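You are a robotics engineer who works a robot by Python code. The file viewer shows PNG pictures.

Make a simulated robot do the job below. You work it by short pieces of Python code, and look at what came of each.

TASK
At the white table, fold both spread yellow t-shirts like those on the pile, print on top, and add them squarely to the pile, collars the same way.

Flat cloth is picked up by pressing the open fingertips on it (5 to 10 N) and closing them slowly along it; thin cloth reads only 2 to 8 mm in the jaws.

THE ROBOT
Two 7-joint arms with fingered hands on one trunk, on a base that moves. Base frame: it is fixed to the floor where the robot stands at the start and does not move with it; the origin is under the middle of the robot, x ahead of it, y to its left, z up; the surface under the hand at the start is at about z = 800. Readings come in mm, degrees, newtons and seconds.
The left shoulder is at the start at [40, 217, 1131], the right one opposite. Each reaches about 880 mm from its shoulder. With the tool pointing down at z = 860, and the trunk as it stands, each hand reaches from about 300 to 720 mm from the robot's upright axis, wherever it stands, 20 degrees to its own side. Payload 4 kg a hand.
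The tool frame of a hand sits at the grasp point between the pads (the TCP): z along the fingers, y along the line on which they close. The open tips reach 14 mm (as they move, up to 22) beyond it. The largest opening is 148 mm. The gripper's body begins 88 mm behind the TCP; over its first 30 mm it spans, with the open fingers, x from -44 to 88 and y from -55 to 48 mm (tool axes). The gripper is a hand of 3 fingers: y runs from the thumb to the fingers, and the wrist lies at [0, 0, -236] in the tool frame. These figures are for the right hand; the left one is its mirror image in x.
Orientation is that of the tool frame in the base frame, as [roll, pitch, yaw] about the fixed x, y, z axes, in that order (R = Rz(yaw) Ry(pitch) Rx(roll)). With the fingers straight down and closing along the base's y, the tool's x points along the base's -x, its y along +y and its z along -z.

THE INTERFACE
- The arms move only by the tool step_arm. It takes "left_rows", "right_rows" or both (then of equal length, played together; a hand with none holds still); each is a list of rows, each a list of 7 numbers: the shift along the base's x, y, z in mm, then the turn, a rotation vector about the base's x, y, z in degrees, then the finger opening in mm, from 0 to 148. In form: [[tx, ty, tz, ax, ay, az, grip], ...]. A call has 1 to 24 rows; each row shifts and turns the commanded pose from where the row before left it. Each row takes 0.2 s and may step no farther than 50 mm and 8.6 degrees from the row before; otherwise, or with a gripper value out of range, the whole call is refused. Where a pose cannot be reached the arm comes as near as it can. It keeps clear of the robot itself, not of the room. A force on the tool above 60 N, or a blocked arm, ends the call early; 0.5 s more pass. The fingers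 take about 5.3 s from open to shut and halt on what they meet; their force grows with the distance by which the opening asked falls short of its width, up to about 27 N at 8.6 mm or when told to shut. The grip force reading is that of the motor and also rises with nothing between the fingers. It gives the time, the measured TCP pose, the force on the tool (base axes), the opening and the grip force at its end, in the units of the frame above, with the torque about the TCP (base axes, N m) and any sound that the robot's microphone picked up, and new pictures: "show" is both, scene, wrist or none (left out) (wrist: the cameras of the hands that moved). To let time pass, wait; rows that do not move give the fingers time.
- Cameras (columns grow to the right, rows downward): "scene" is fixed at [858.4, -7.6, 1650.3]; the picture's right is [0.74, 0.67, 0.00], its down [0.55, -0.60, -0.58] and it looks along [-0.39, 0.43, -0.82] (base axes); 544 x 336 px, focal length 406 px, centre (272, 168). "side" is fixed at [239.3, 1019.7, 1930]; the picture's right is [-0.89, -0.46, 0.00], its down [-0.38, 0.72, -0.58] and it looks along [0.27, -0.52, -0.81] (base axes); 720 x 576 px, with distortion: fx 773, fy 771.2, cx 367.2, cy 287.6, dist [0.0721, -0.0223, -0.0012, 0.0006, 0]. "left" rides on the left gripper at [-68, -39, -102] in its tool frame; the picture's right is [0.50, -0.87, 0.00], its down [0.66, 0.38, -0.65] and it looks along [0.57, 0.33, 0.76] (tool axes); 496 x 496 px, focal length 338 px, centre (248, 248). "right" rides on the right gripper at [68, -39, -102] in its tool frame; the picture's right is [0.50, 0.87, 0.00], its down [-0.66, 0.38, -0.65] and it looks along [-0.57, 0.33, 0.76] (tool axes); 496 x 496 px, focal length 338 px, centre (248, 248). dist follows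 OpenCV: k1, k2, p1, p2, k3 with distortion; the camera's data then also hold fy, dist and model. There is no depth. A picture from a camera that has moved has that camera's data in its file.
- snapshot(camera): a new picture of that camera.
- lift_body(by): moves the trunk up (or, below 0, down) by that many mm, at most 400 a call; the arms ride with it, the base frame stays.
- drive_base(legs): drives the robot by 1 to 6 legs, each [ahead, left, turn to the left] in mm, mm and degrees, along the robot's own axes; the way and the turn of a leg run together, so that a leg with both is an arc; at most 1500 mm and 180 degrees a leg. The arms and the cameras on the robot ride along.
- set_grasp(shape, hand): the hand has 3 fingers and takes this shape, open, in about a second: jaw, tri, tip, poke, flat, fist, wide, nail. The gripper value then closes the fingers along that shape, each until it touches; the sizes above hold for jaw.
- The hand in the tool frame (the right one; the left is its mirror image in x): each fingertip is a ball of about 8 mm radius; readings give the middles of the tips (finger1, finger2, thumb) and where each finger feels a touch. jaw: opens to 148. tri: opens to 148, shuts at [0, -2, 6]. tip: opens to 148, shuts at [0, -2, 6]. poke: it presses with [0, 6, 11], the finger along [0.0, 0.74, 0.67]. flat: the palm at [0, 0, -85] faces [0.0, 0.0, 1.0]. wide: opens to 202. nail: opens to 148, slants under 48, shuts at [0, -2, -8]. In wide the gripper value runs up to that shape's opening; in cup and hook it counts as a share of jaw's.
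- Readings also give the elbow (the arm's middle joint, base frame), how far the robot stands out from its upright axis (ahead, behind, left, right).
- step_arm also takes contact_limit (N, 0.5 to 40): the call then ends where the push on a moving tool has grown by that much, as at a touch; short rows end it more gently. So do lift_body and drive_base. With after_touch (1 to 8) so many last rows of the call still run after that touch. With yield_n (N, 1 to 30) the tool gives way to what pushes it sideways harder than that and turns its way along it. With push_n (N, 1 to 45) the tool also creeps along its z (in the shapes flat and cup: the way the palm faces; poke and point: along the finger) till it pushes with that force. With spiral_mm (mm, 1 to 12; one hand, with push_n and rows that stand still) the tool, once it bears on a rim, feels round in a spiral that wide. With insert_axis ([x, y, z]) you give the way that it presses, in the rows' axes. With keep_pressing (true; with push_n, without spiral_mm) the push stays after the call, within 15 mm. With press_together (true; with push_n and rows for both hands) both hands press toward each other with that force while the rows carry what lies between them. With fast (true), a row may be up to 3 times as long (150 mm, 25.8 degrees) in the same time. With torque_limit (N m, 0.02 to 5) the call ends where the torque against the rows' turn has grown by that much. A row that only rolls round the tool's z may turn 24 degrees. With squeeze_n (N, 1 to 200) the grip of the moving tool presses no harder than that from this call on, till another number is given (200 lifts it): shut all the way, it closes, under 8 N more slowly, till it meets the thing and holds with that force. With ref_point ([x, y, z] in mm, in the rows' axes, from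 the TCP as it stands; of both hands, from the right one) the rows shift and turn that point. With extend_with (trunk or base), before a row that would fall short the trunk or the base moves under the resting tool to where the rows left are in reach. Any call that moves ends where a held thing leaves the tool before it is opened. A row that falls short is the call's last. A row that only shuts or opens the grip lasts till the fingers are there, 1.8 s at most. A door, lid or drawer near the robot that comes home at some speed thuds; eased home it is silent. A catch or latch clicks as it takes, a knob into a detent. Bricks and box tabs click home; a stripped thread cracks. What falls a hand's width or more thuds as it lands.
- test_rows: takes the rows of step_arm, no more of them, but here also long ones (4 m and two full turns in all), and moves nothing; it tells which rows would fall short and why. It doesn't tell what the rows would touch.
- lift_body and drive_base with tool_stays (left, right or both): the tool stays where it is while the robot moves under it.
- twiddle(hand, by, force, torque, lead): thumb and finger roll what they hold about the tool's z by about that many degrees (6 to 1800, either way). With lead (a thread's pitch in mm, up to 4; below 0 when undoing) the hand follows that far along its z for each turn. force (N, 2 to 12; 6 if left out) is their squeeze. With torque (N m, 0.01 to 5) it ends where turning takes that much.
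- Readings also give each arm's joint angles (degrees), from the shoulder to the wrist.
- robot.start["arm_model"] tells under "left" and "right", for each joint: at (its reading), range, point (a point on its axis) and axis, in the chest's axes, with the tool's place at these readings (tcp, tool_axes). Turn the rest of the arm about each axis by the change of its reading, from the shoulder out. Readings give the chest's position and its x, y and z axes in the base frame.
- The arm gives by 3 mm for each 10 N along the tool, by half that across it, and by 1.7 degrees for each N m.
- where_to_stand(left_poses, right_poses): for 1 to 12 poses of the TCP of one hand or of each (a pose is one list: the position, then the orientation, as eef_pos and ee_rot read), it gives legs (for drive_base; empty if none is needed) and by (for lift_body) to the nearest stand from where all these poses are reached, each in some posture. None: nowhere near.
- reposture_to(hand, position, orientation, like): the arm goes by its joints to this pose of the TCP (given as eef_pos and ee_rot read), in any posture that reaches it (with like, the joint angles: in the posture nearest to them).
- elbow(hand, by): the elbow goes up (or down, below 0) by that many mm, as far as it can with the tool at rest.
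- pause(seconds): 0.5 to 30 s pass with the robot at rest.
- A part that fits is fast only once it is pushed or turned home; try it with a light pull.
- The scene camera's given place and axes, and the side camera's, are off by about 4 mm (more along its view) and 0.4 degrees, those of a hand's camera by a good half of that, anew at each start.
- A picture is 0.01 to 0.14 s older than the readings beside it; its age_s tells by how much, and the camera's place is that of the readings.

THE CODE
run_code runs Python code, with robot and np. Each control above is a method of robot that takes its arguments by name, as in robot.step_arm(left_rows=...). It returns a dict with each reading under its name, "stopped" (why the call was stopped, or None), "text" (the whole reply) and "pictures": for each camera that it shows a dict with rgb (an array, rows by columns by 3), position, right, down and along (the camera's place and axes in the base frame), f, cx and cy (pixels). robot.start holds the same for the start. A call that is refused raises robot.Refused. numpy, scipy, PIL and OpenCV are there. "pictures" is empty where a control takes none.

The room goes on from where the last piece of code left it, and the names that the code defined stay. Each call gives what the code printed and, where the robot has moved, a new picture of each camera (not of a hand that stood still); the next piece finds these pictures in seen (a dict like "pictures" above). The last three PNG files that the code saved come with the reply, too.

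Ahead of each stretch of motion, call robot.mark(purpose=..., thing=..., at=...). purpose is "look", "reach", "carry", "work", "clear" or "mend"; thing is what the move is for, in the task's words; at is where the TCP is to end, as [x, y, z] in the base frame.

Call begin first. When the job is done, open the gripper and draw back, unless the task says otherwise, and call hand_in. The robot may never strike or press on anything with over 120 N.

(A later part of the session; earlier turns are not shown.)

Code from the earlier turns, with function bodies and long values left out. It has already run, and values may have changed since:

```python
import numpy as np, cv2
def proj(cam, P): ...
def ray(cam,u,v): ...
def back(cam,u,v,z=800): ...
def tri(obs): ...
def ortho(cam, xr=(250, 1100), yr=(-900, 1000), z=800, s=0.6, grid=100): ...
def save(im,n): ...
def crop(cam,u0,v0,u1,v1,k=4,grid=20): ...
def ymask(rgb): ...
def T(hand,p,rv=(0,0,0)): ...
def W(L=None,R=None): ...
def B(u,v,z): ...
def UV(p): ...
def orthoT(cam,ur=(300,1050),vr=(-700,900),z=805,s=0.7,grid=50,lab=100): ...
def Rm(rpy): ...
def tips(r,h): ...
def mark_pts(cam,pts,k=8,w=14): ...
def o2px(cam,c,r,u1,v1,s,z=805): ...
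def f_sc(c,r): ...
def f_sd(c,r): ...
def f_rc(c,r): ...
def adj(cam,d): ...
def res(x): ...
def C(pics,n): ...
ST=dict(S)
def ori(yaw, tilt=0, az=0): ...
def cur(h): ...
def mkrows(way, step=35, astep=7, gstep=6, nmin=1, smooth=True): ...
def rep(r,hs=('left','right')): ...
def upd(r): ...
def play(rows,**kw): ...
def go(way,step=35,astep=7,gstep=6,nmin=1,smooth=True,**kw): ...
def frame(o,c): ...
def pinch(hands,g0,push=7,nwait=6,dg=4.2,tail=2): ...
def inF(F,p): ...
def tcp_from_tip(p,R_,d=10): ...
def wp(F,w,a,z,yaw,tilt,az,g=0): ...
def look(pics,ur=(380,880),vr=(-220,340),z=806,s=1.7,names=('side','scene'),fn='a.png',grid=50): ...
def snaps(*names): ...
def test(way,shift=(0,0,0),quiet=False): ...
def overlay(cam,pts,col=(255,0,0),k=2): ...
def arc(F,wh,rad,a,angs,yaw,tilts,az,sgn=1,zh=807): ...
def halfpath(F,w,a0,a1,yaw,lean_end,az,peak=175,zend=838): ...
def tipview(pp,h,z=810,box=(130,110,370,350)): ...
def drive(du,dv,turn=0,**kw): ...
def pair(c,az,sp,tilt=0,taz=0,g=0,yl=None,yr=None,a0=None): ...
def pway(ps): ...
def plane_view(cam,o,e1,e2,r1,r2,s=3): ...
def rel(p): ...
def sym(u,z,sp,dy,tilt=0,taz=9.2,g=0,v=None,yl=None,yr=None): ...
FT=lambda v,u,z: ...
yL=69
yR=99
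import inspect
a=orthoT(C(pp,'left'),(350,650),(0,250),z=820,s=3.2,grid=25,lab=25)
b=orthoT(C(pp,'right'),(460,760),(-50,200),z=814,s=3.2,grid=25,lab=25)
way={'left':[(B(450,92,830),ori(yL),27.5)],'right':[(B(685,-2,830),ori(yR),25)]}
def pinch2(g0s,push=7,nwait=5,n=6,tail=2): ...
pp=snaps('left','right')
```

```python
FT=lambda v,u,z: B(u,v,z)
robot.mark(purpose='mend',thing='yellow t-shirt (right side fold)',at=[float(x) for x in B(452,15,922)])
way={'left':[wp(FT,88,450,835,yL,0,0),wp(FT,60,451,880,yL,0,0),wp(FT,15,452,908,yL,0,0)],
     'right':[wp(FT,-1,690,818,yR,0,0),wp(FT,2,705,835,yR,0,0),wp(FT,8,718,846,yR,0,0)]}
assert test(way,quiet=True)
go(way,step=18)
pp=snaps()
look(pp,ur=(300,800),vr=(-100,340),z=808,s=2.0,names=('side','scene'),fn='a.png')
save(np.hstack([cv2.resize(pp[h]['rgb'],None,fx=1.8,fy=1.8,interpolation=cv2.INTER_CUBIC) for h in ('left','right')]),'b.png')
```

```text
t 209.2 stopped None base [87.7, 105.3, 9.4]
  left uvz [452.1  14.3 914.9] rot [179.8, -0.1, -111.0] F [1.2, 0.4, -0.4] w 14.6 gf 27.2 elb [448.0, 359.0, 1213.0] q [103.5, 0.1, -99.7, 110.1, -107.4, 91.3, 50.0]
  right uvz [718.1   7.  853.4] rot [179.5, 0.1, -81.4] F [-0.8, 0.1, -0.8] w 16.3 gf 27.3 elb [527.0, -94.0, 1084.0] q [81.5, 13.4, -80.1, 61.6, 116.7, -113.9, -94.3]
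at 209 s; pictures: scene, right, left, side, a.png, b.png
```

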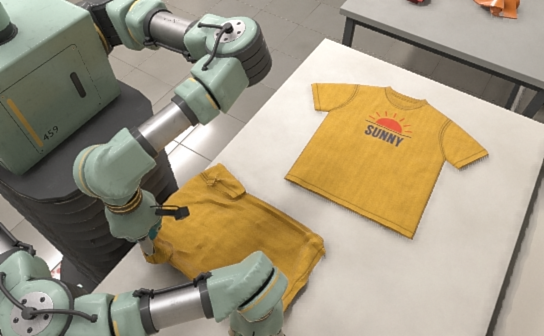

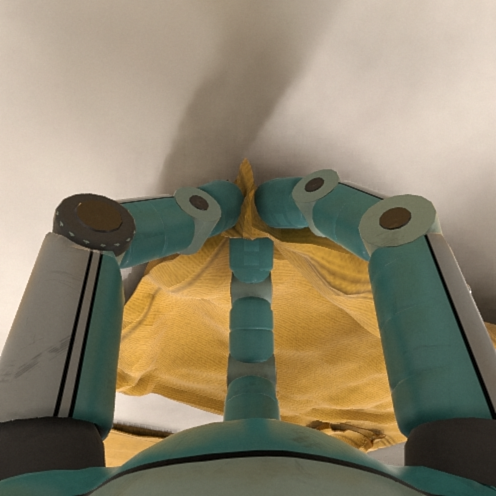

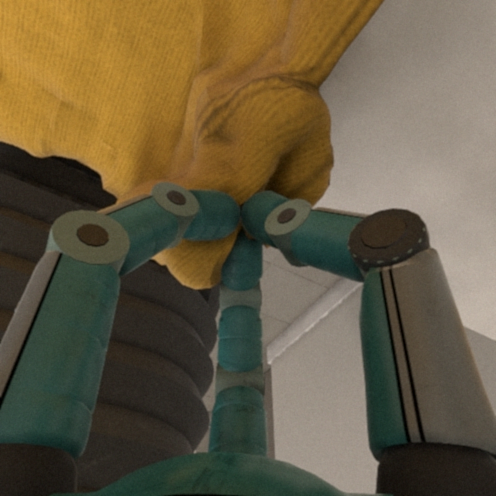

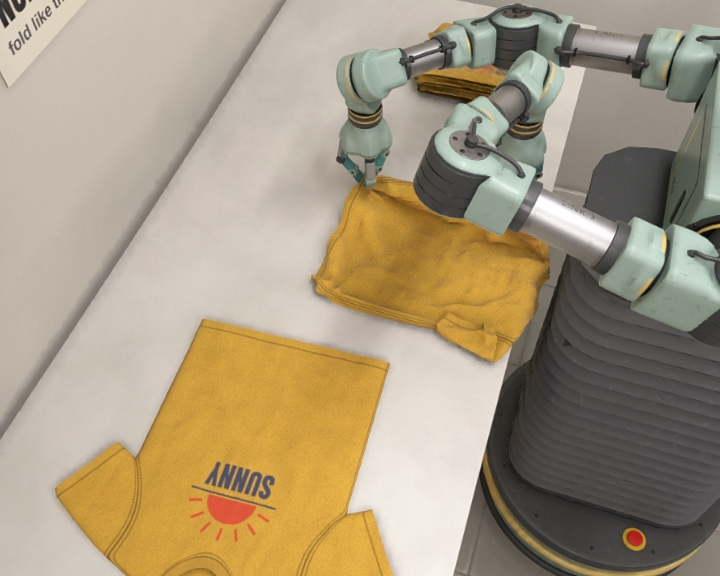

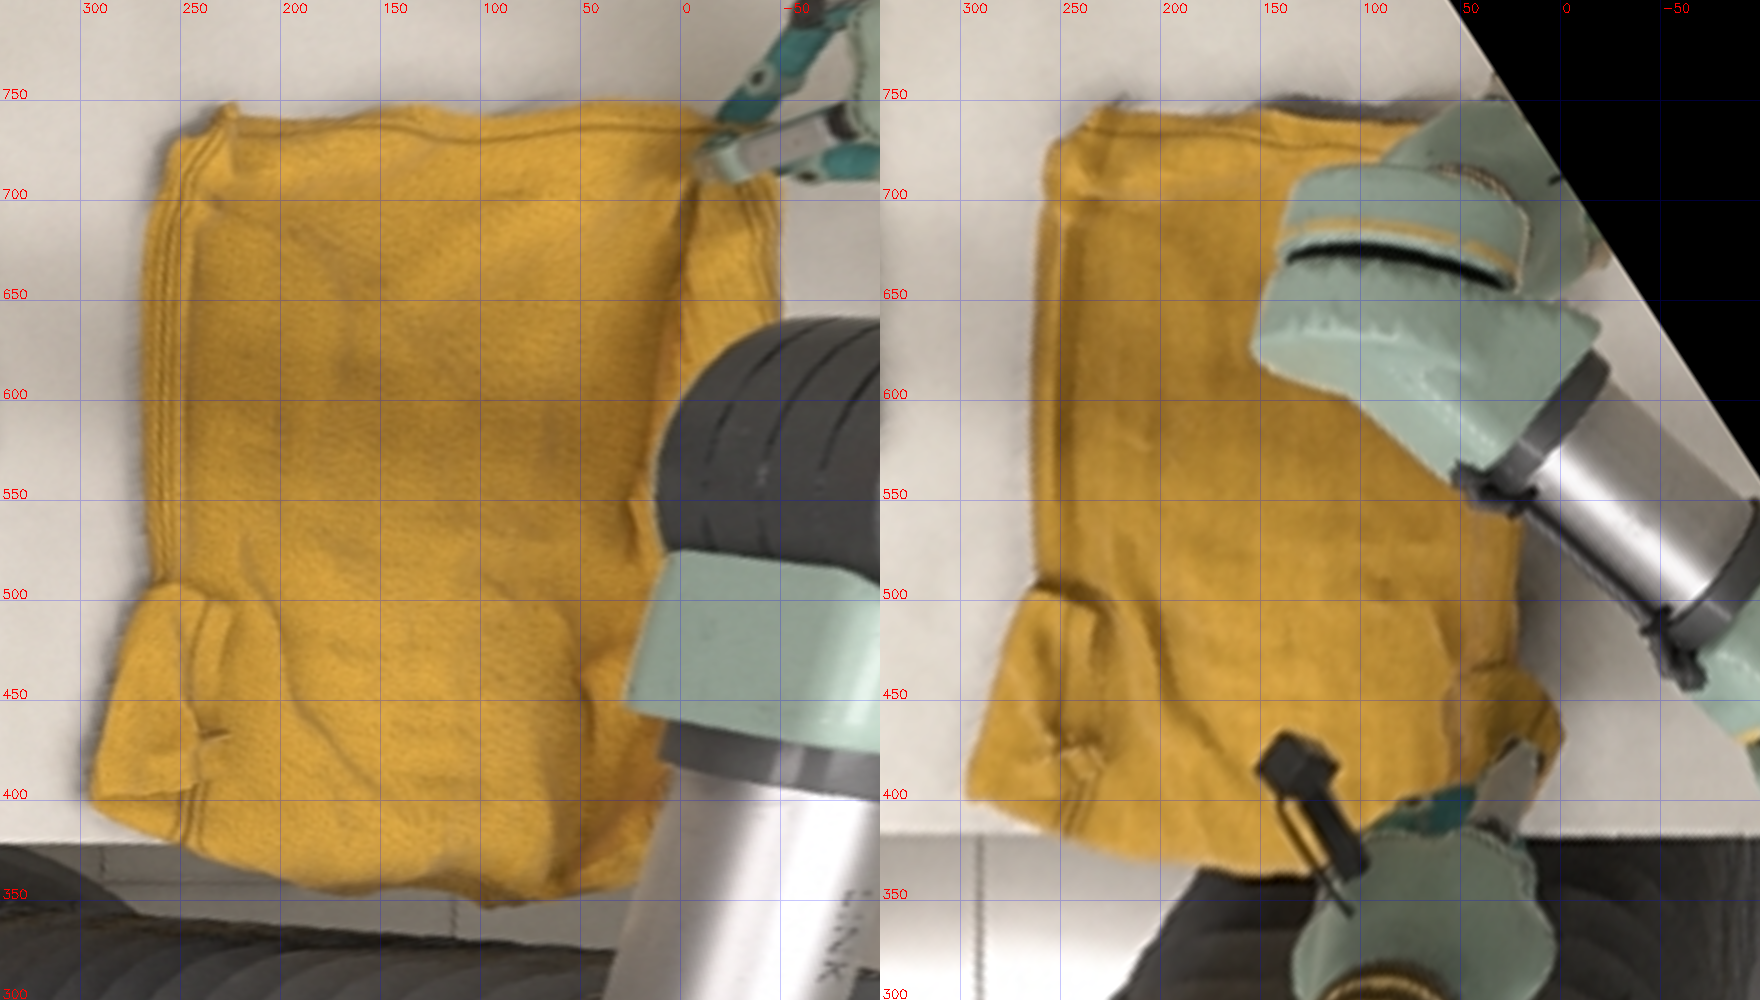

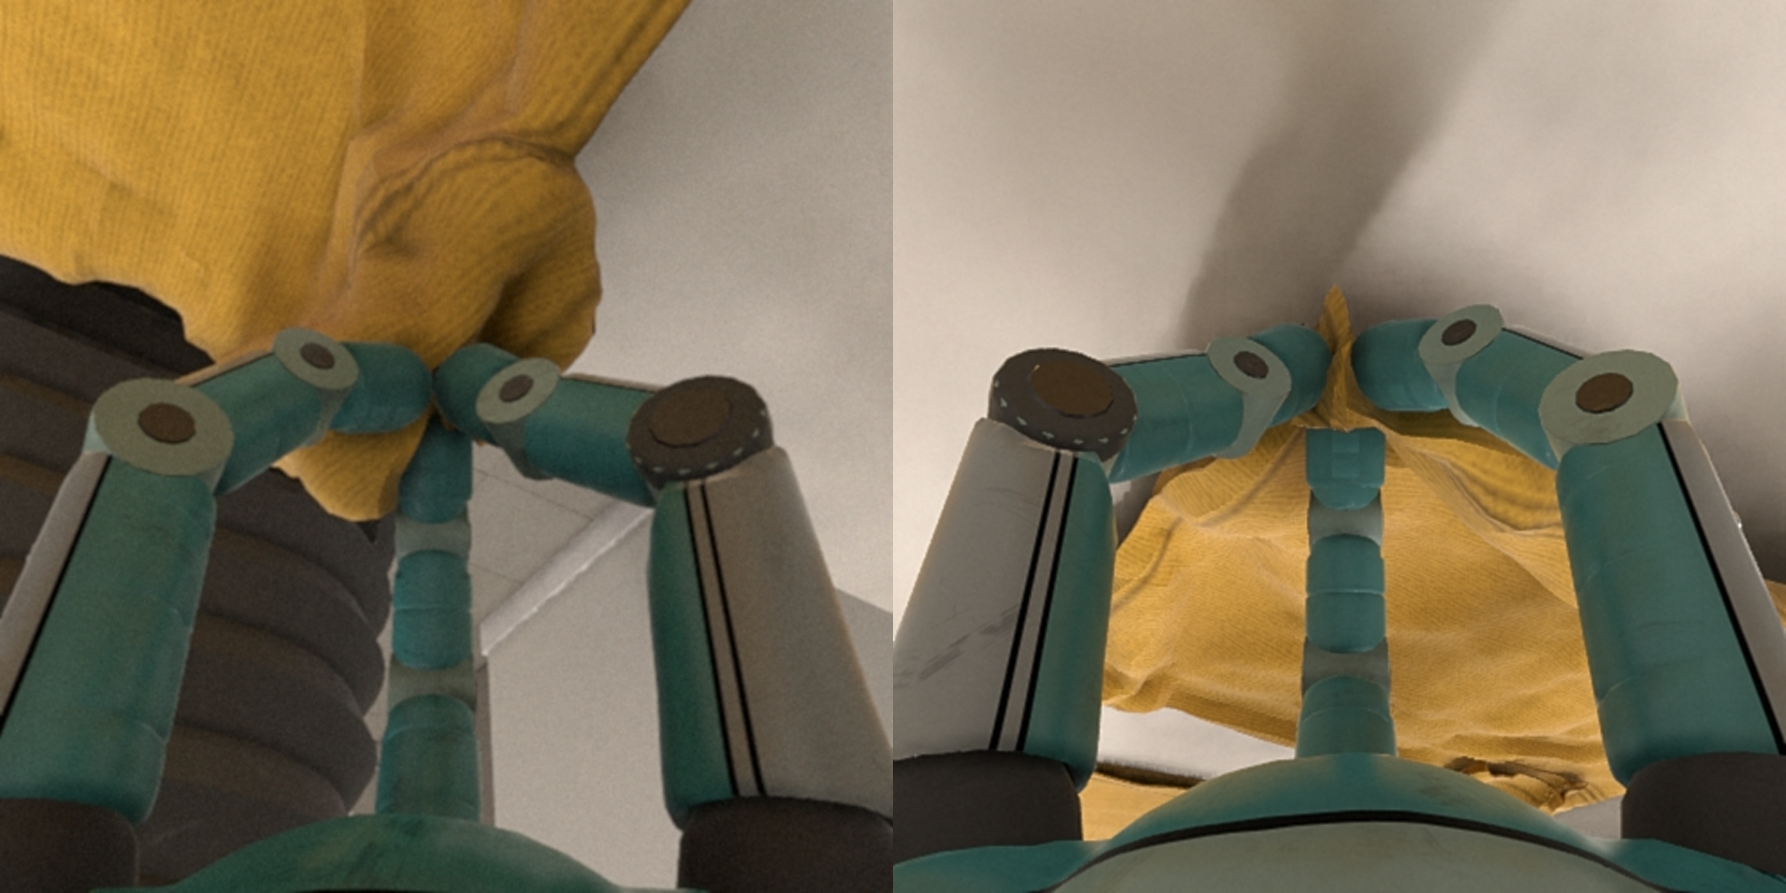

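```python
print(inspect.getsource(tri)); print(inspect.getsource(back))
psc,_=proj(C(pp,'scene'),B(465,22,808)); print(psc)
X=tri([(C(pp,'left'),(319,89)),(C(pp,'scene'),tuple(psc))]) if 'obs' in str(inspect.signature(tri)) else None
print(X)
save(np.hstack([cv2.resize(pp['scene']['rgb'][180:330,110:300],None,fx=5,fy=5,interpolation=cv2.INTER_CUBIC),cv2.resize(pp['side']['rgb'][150:338,370:570],None,fx=4,fy=750/188,interpolation=cv2.INTER_CUBIC)[:750]]),'b.png')
a=orthoT(C(pp,'left'),(350,650),(-50,200),z=808,s=3.2,grid=25,lab=25)
save(a,'a.png')
```

```text
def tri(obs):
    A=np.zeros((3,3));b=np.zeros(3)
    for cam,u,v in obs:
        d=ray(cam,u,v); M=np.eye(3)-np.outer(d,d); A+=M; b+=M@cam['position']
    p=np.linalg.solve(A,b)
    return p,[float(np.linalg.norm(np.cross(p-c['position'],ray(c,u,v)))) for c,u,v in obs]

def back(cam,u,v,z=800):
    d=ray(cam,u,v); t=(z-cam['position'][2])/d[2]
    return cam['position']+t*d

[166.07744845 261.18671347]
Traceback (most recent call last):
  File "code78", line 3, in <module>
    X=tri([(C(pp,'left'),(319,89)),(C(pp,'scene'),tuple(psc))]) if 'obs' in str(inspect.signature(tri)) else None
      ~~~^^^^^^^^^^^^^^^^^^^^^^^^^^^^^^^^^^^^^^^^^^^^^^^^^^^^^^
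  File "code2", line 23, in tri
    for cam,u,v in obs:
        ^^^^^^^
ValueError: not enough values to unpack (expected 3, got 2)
at 209 s; pictures: none, as the robot has not moved
```

```python
X,e=tri([(C(pp,'left'),319,89),(C(pp,'scene'),166,261.2)]); print(UV(X),e)
save(np.hstack([cv2.resize(pp['scene']['rgb'][180:330,110:300],None,fx=5,fy=5,interpolation=cv2.INTER_CUBIC),cv2.resize(pp['side']['rgb'][150:300,370:570],None,fx=5,fy=5,interpolation=cv2.INTER_CUBIC)]),'b.png')
a=orthoT(C(pp,'left'),(350,650),(-50,200),z=808,s=3.2,grid=25,lab=25)
save(a,'a.png')
```

```text
[498.22767205   9.10994542 877.18142633] [2.1027083841587237, 2.1027083841587118]
at 209 s; pictures: b.png, a.png
```

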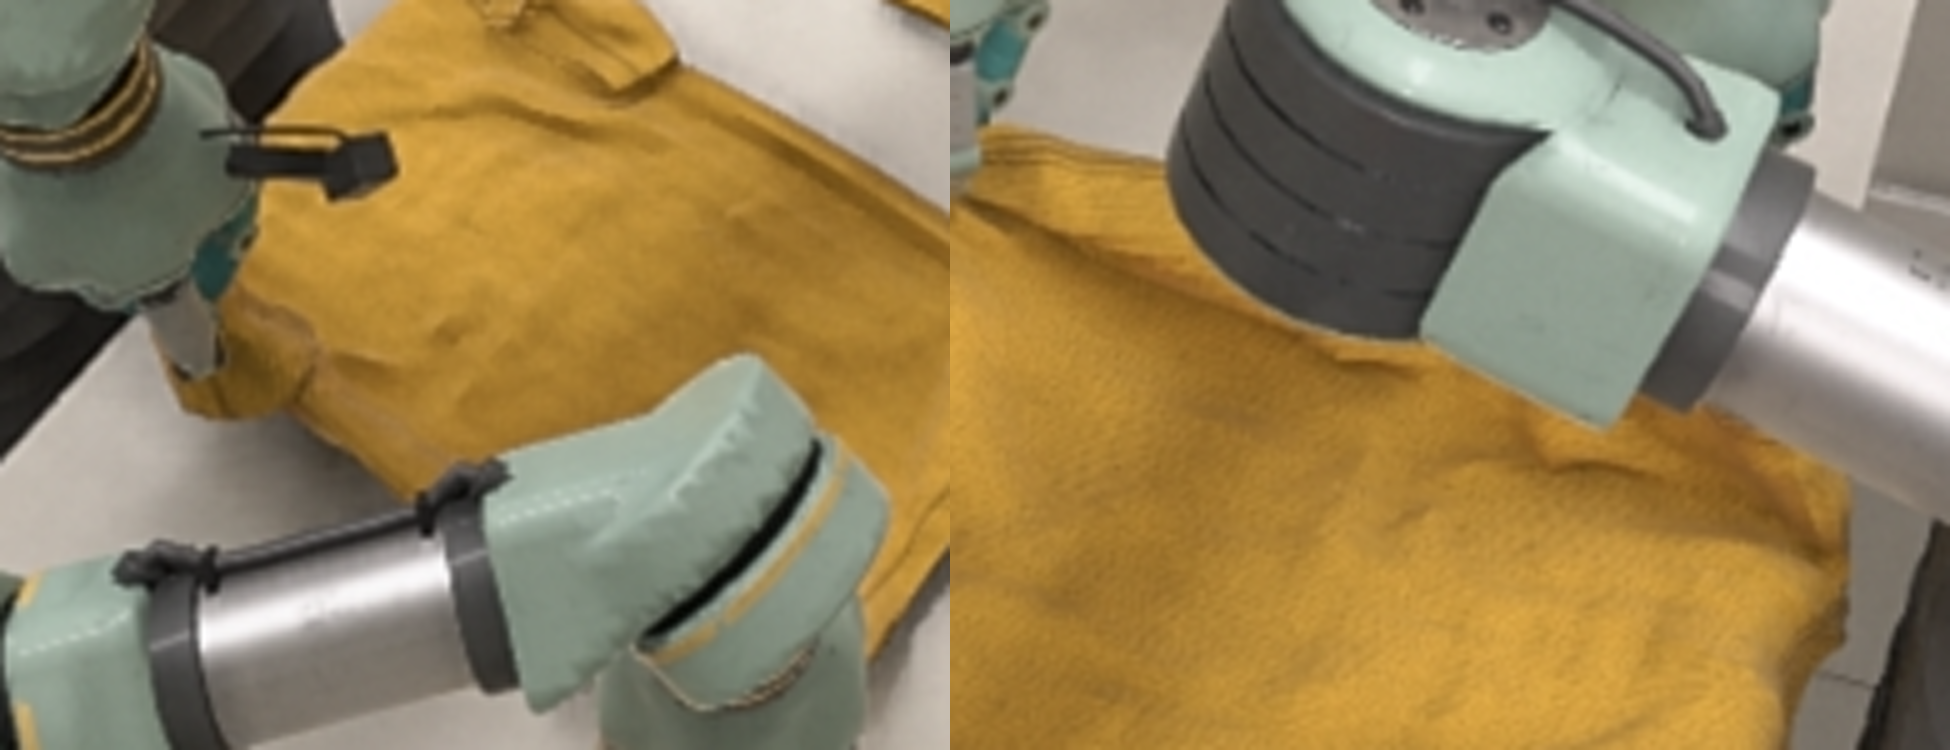

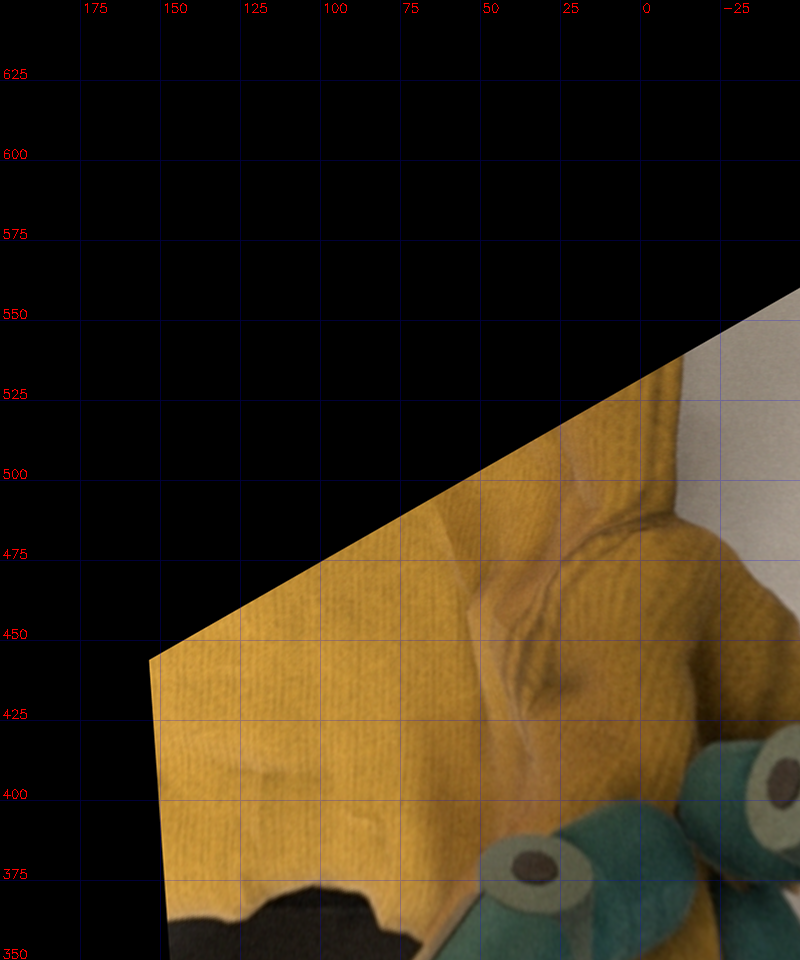

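```python
robot.mark(purpose='mend',thing='yellow t-shirt (right side fold)',at=[float(x) for x in B(452,116,832)])
way={'left':[wp(FT,45,452,897,yL,12,99.2),wp(FT,82,452,868,yL,24,99.2),wp(FT,108,452,826,yL,32,99.2)],
     'right':[wp(FT,28,720,845,yR,3,99.2),wp(FT,50,722,835,yR,6,99.2),wp(FT,68,722,818,yR,10,99.2)]}
assert test(way,quiet=True)
go(way,step=18,astep=5)
pp=snaps()
look(pp,ur=(300,800),vr=(-100,340),z=808,s=2.0,names=('side','scene'),fn='a.png')
save(np.hstack([cv2.resize(pp[h]['rgb'],None,fx=1.8,fy=1.8,interpolation=cv2.INTER_CUBIC) for h in ('left','right')]),'b.png')
```

```text
t 212.3 stopped None base [87.7, 105.3, 9.4]
  left uvz [451.5 113.5 834.9] rot [-162.6, -27.1, -115.3] F [0.5, 0.5, -0.1] w 14.6 gf 27.0 elb [354.0, 577.9, 1075.0] q [80.0, 38.1, -99.2, 132.1, -126.4, 61.4, 49.6]
  right uvz [721.9  70.9 827.6] rot [-179.8, -10.2, -80.7] F [0.0, 0.5, -0.7] w 16.3 gf 26.6 elb [510.0, 11.0, 1080.0] q [81.2, -3.2, -84.7, 43.5, 111.3, -116.3, -94.5]
at 212 s; pictures: scene, right, left, side, a.png, b.png
```

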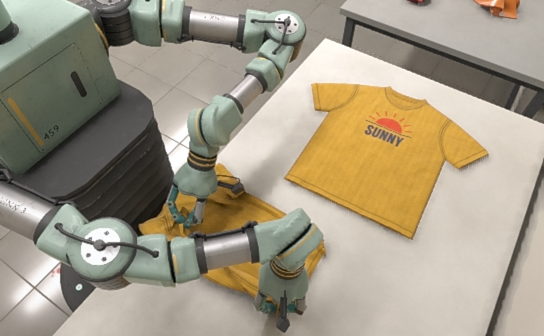

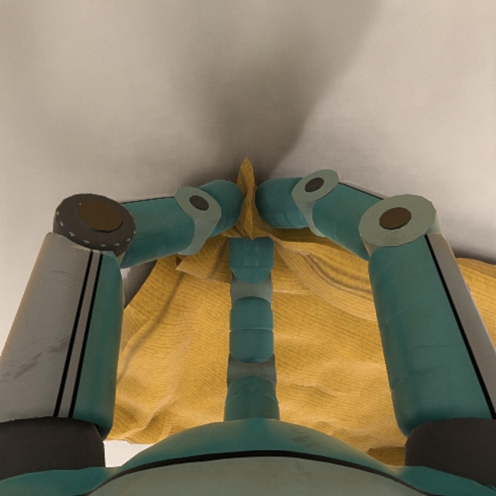

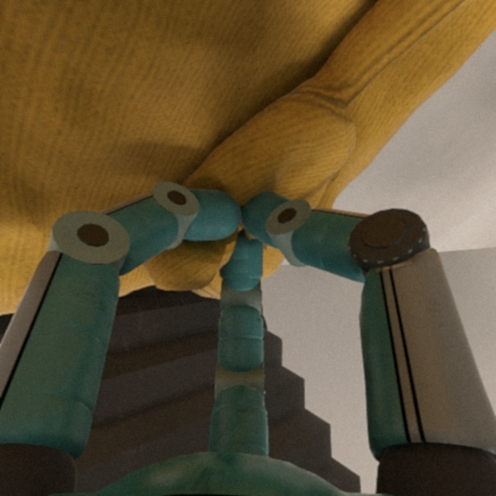

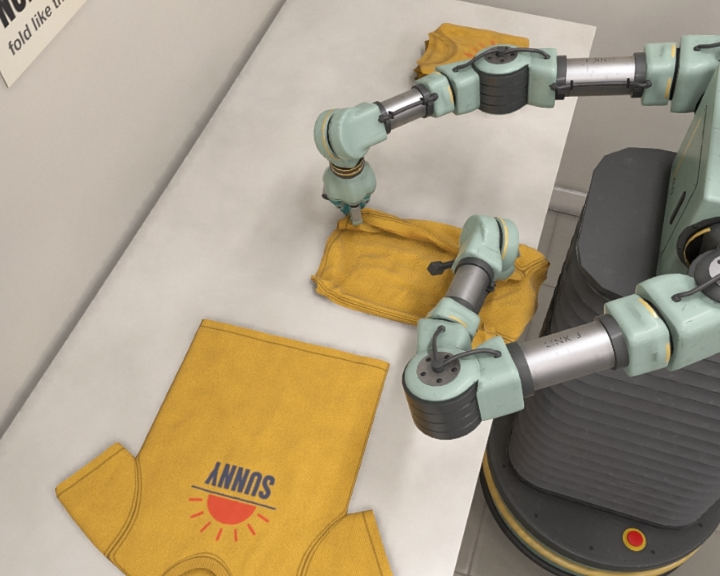

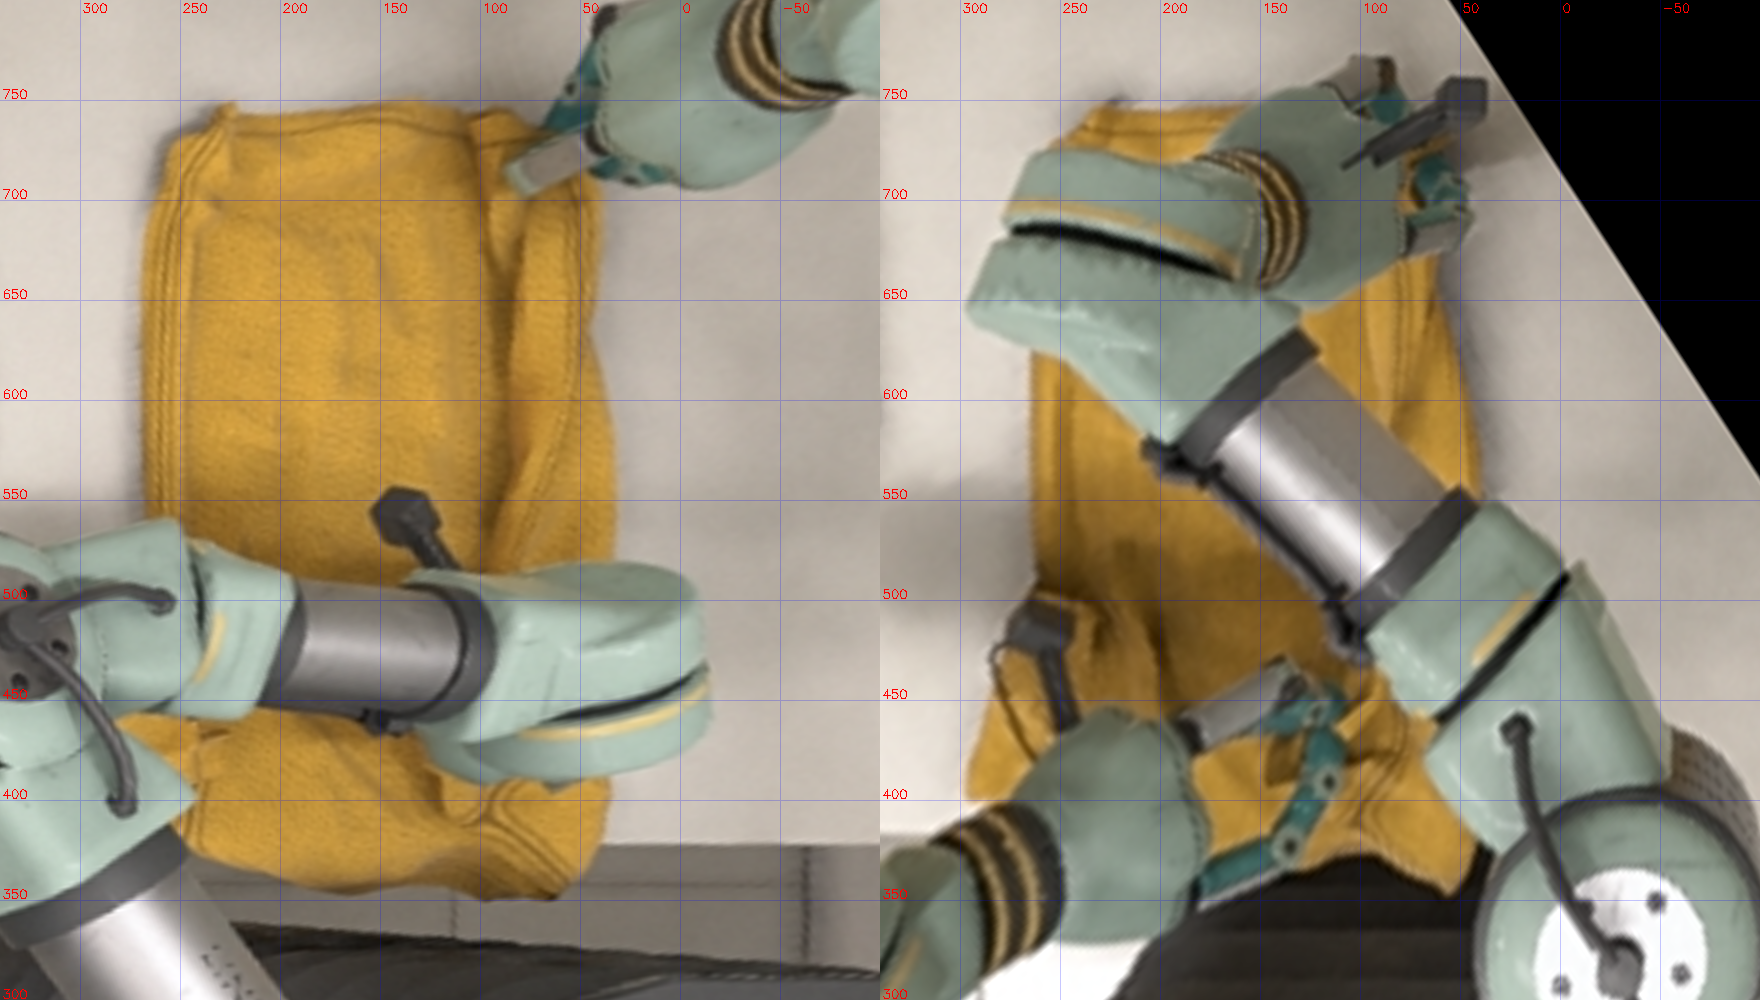

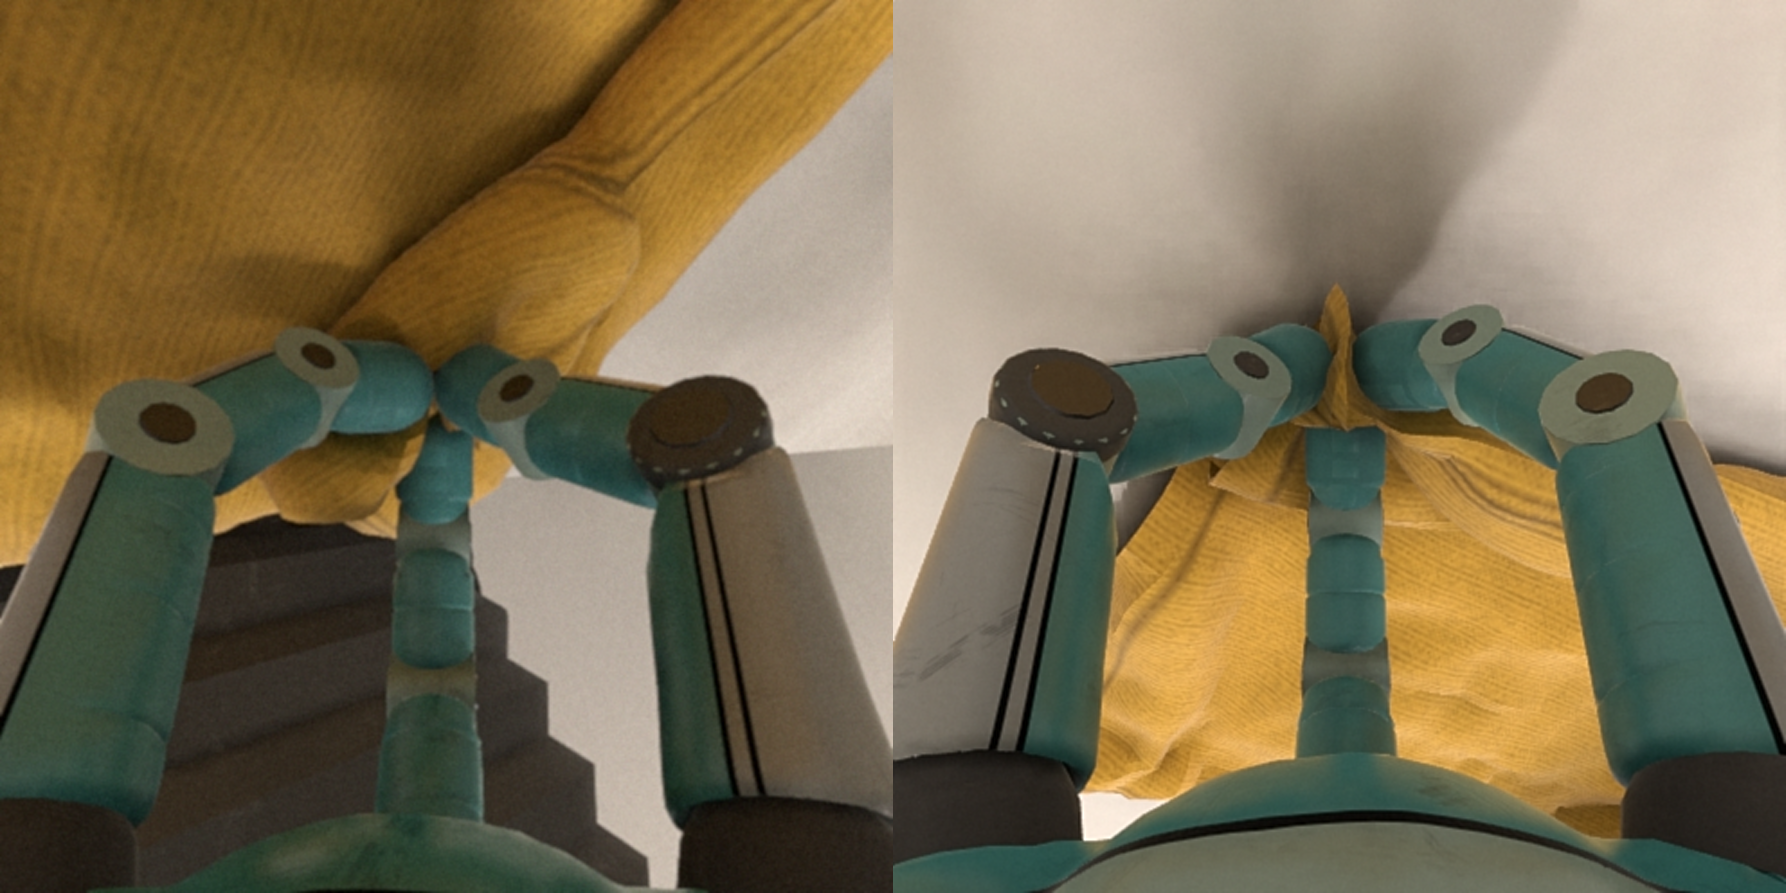

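```python
for h in ('left','right'): print(h,[j['range'] for j in robot.start['arm_model'][h]['joints']] if 'joints' in robot.start['arm_model'][h] else robot.start['arm_model'][h].keys())
for dv,du in ((150,0),(130,0),(150,-15)):
    sh=B(du,dv,0)
    way={'left':[wp(FT,113+dv,451+du,870,yL,0,0,27),wp(FT,263,426,812,yL,0,0,27),wp(FT,250,426,870,yL,0,0),wp(FT,206,426,905,yL,0,0),wp(FT,150,426,885,yL,0,0),wp(FT,108,426,835,yL,0,0)],
     'right':[wp(FT,70+dv,722+du,860,yR,0,0,25),wp(FT,246,720,806,yR,0,0,25),wp(FT,238,724,835,yR,12,279.2),wp(FT,210,728,852,yR,28,279.2),wp(FT,185,728,845,yR,42,279.2),wp(FT,168,728,828,yR,52,279.2)]}
    print(dv,du); test(way,shift=sh)
```

```text
left dict_keys(['at', 'range', 'point', 'axis', 'slides', 'tcp', 'tool_axes'])
right dict_keys(['at', 'range', 'point', 'axis', 'slides', 'tcp', 'tool_axes'])
150 0
every row is in reach
130 0
every row is in reach
150 -15
every row is in reach
at 213 s; pictures: scene, side
```

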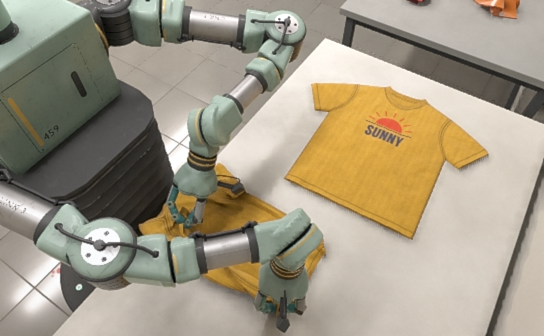

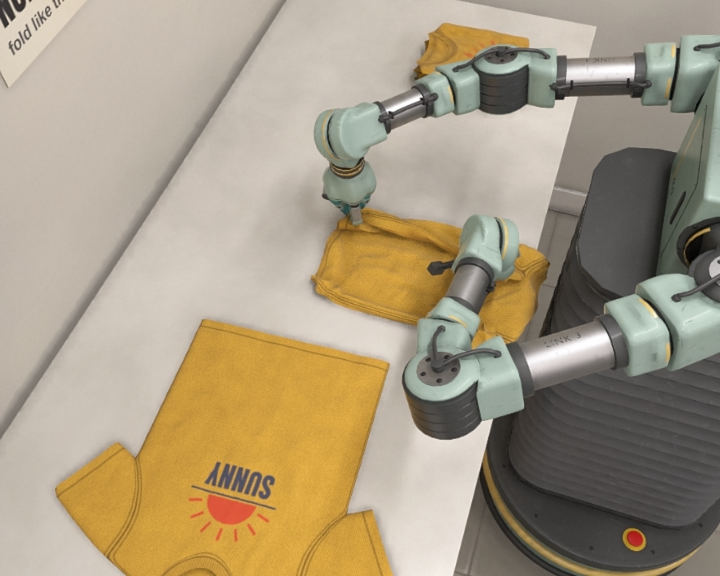

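```python
robot.mark(purpose='clear',thing='yellow t-shirt (right side fold)',at=[float(x) for x in B(430,120,885)])
way={'left':[wp(FT,105,452,820,yL,30,99.2,0),wp(FT,105,452,821,yL,28,99.2,27.5),wp(FT,112,450,848,yL,18,99.2,27.5),wp(FT,122,428,872,yL,0,99.2,27.5)],
     'right':[wp(FT,65,722,814,yR,9,99.2,0),wp(FT,65,722,815,yR,8,99.2,24),wp(FT,68,721,842,yR,4,99.2,24),wp(FT,100,718,866,yR,0,99.2,24)]}
go(way,step=25,astep=7,gstep=6)
robot.mark(purpose='reach',thing='yellow t-shirt (left sleeve and hem corner)',at=[float(x) for x in B(428,262,882)])
drive(0,140)
pp=snaps()
look(pp,ur=(300,800),vr=(-100,340),z=808,s=2.0,names=('side','scene'),fn='a.png')
a=orthoT(C(pp,'left'),(330,630),(100,350),z=814,s=3.2,grid=25,lab=25)
b=orthoT(C(pp,'right'),(500,800),(100,350),z=812,s=3.2,grid=25,lab=25)
save(np.hstack([a,b]),'b.png')
```

```text
t 215.7 stopped None base [87.7, 105.3, 9.4]
  left uvz [427.8 121.9 882.4] rot [-179.5, 0.0, -111.1] F [0.2, 0.8, -0.6] w 27.4 gf 0.0 elb [430.0, 457.0, 1189.0] q [100.1, 15.6, -103.5, 130.2, -116.7, 90.2, 56.2]
  right uvz [718.   98.8 876.3] rot [179.9, -0.2, -81.2] F [0.0, -0.3, -1.0] w 24.7 gf 0.0 elb [518.0, -9.0, 1101.0] q [84.1, 0.0, -79.3, 49.9, 116.9, -115.7, -91.8]
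t 217.5 stopped None base [62.8, 246.4, 9.7]
  left uvz [426.7 264.3 882.4] rot [-179.5, -0.1, -110.9] F [0.3, 0.3, -0.8] w 27.4 gf 0.2 elb [405.0, 596.0, 1189.0] q [100.1, 15.6, -103.5, 130.2, -116.7, 90.1, 56.1]
  right uvz [716.8 242.7 876.1] rot [179.9, -0.2, -80.9] F [0.1, 0.0, -0.4] w 24.1 gf 0.1 elb [495.0, 131.0, 1101.0] q [84.1, 0.0, -79.3, 49.9, 116.9, -115.7, -91.8]
base uv [101. 233.   0.]
at 218 s; pictures: scene, right, left, side, a.png, b.png
```

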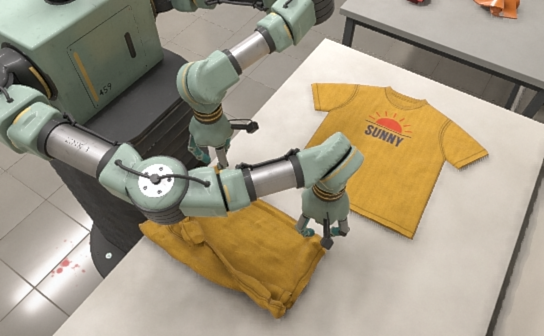

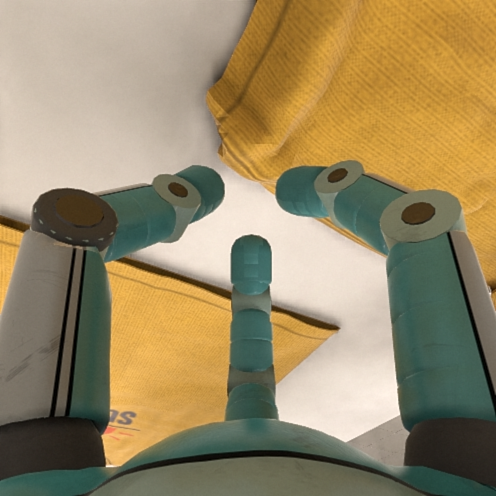

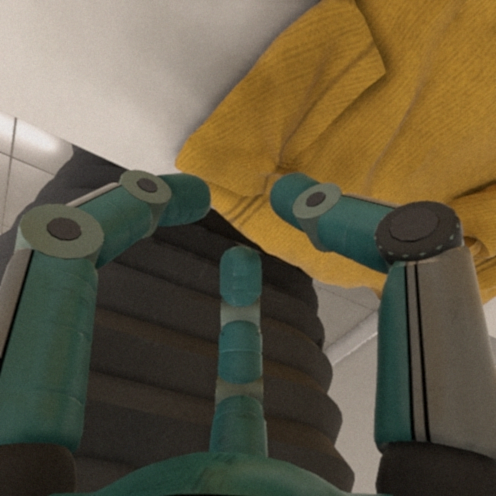

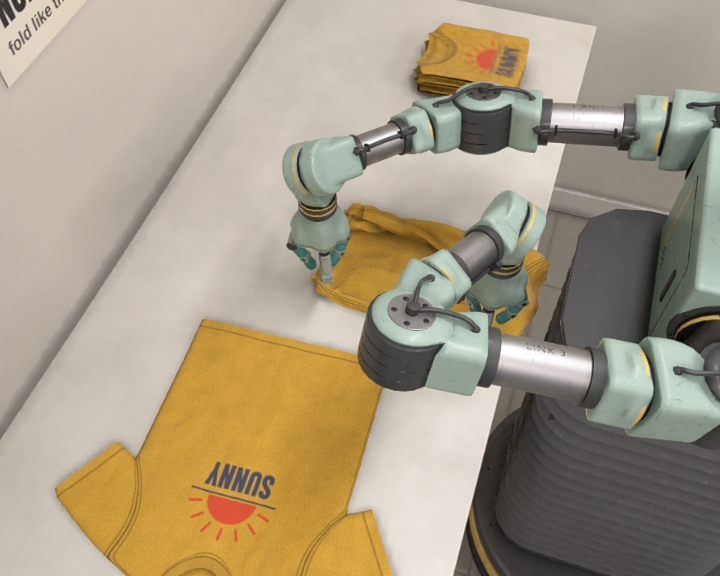

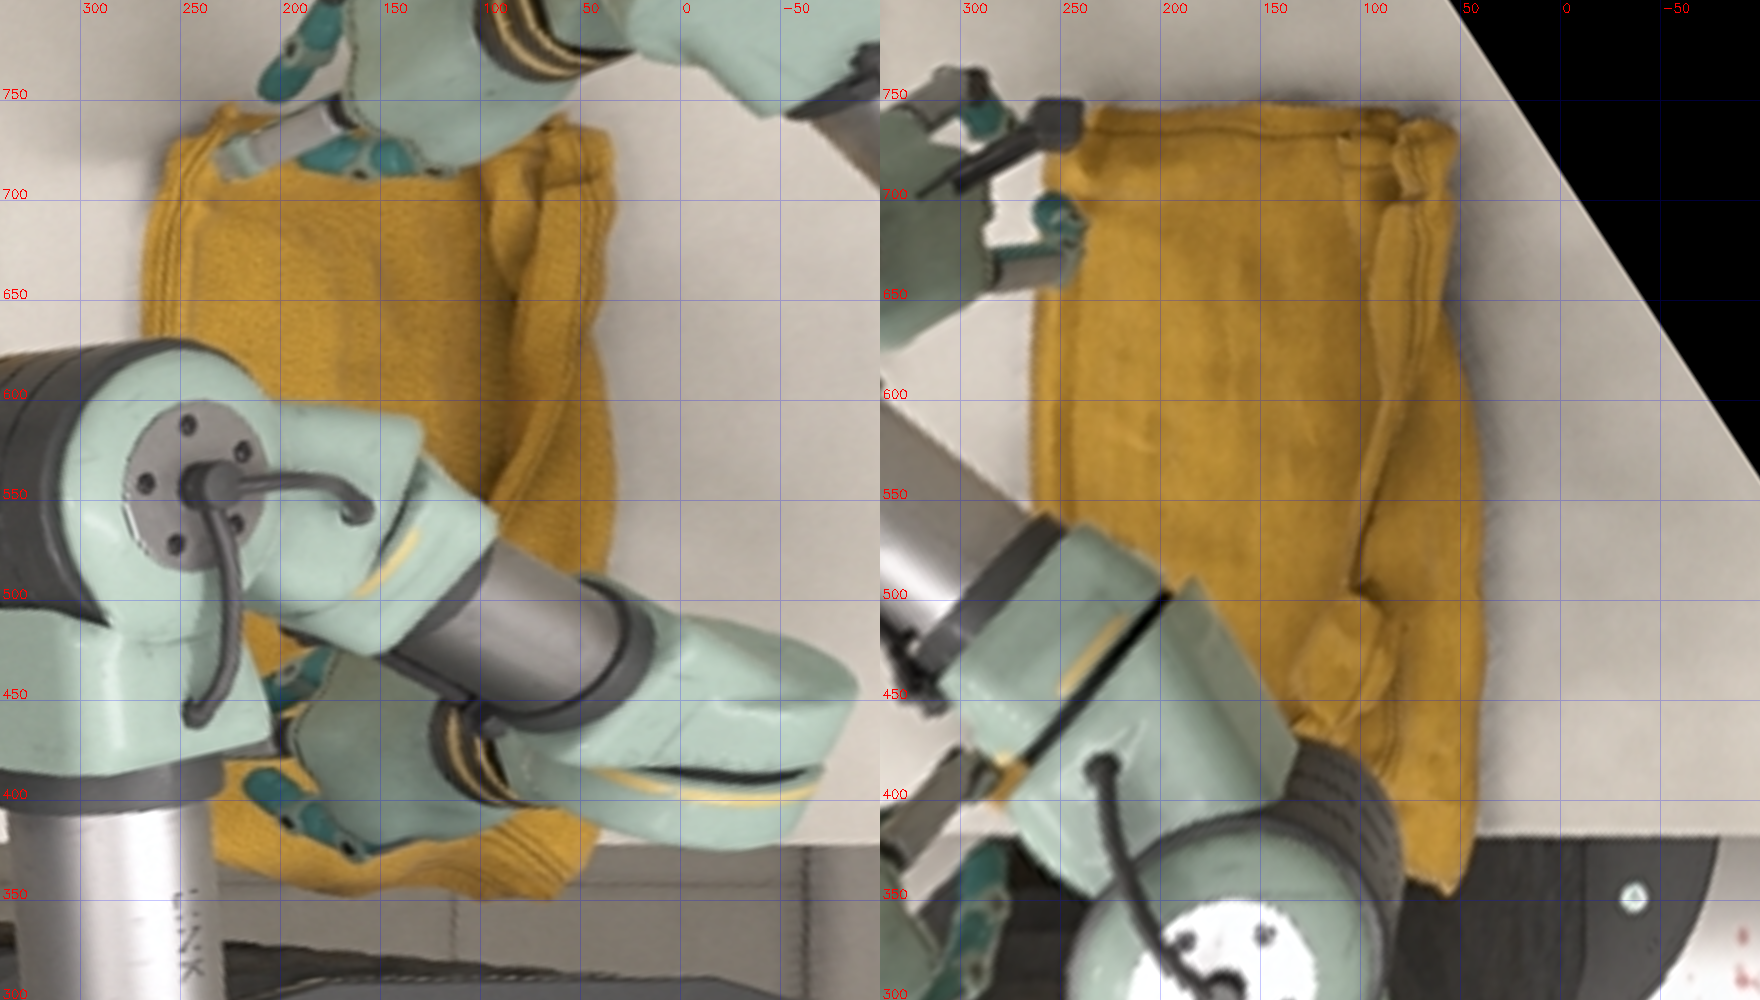

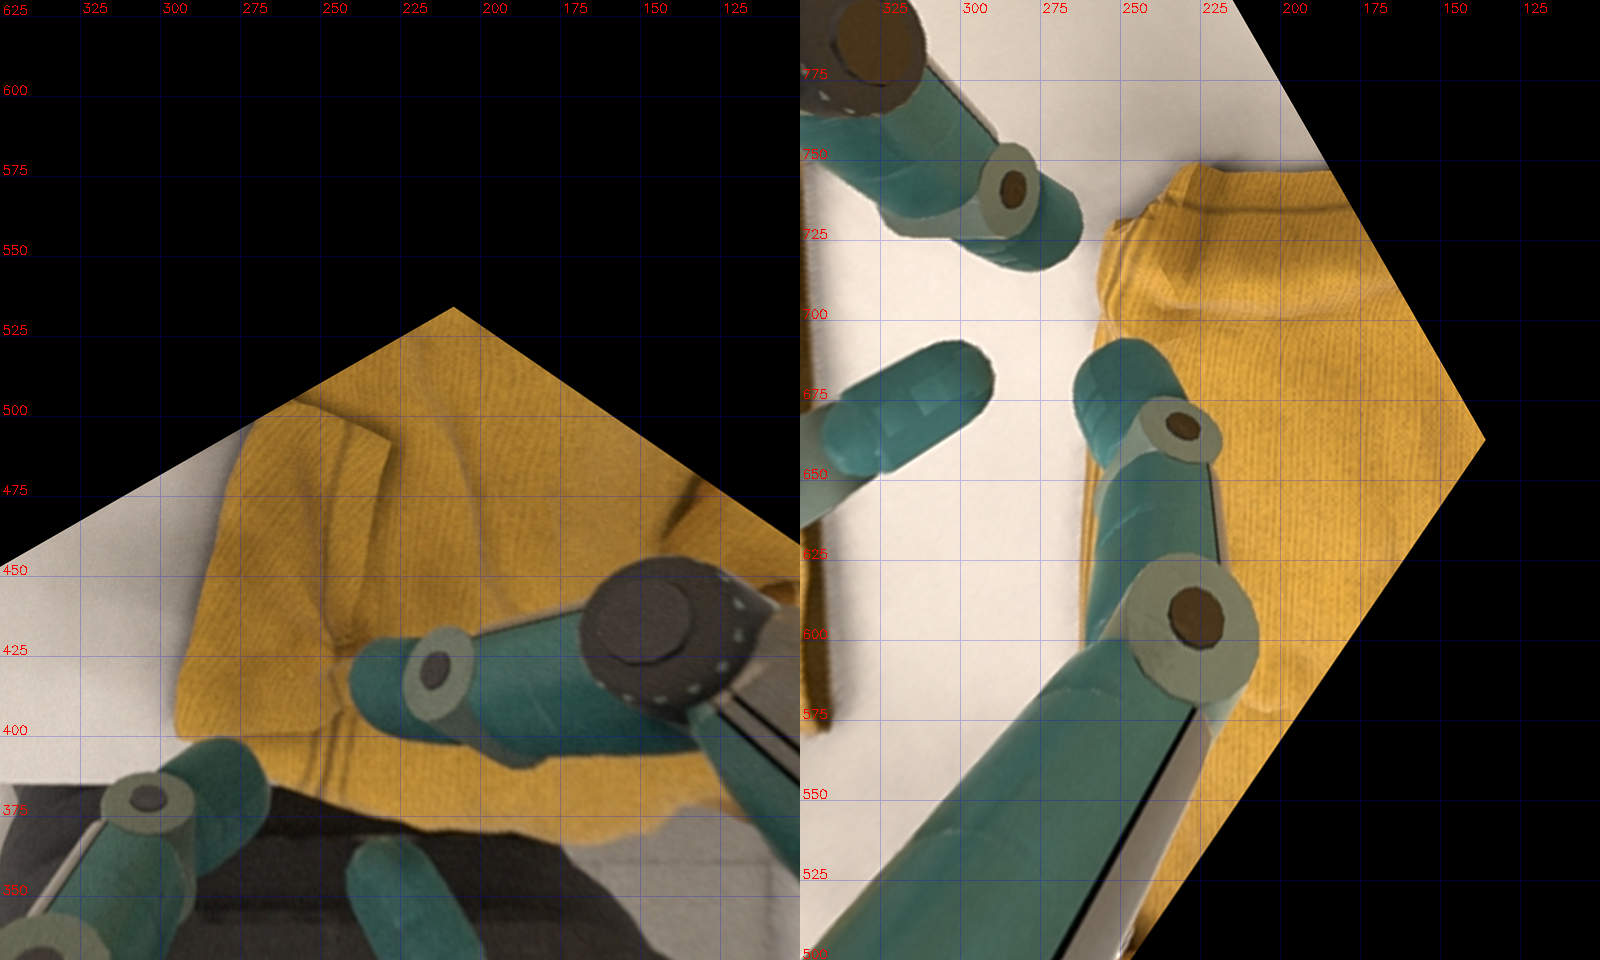

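```python
yR=69
sh=0
fold={'left':[wp(FT,256,436,812,yL,0,0,27.5),wp(FT,250,434,865,yL,0,0),wp(FT,206,432,905,yL,0,0),wp(FT,150,432,885,yL,0,0),wp(FT,112,432,835,yL,0,0)],
     'right':[wp(FT,247,717,806,yR,0,0,27.5),wp(FT,243,722,833,yR,12,279.2),wp(FT,212,726,852,yR,28,279.2),wp(FT,187,726,847,yR,40,279.2),wp(FT,170,726,834,yR,48,279.2)]}
assert test(fold)
way={'left':[(B(436,256,826),ori(yL),27.5)],'right':[(B(717,247,828),ori(yR),27.5)]}
go(way,step=20,astep=7)
pp=snaps('left','right')
save(np.hstack([tipview(pp,'left',z=810,box=(100,60,400,340)),tipview(pp,'right',z=806,box=(100,60,400,340))]),'b.png')
```

```text
every row is in reach
t 219.9 stopped None base [62.8, 246.3, 9.6]
  left uvz [436.  255.8 825.7] rot [179.9, 0.1, -110.9] F [-0.1, 0.4, -0.3] w 27.4 gf 0.0 elb [414.0, 585.0, 1148.0] q [93.9, 13.6, -108.9, 125.7, -123.3, 87.4, 56.4]
  right uvz [717.  245.4 827.7] rot [179.9, 0.0, -110.9] F [-0.4, -0.1, -0.4] w 26.0 gf 0.1 elb [490.0, 137.0, 1078.0] q [80.6, -1.0, -82.6, 47.4, 112.4, -108.0, -66.8]
at 220 s; pictures: scene, right, left, side, b.png
```

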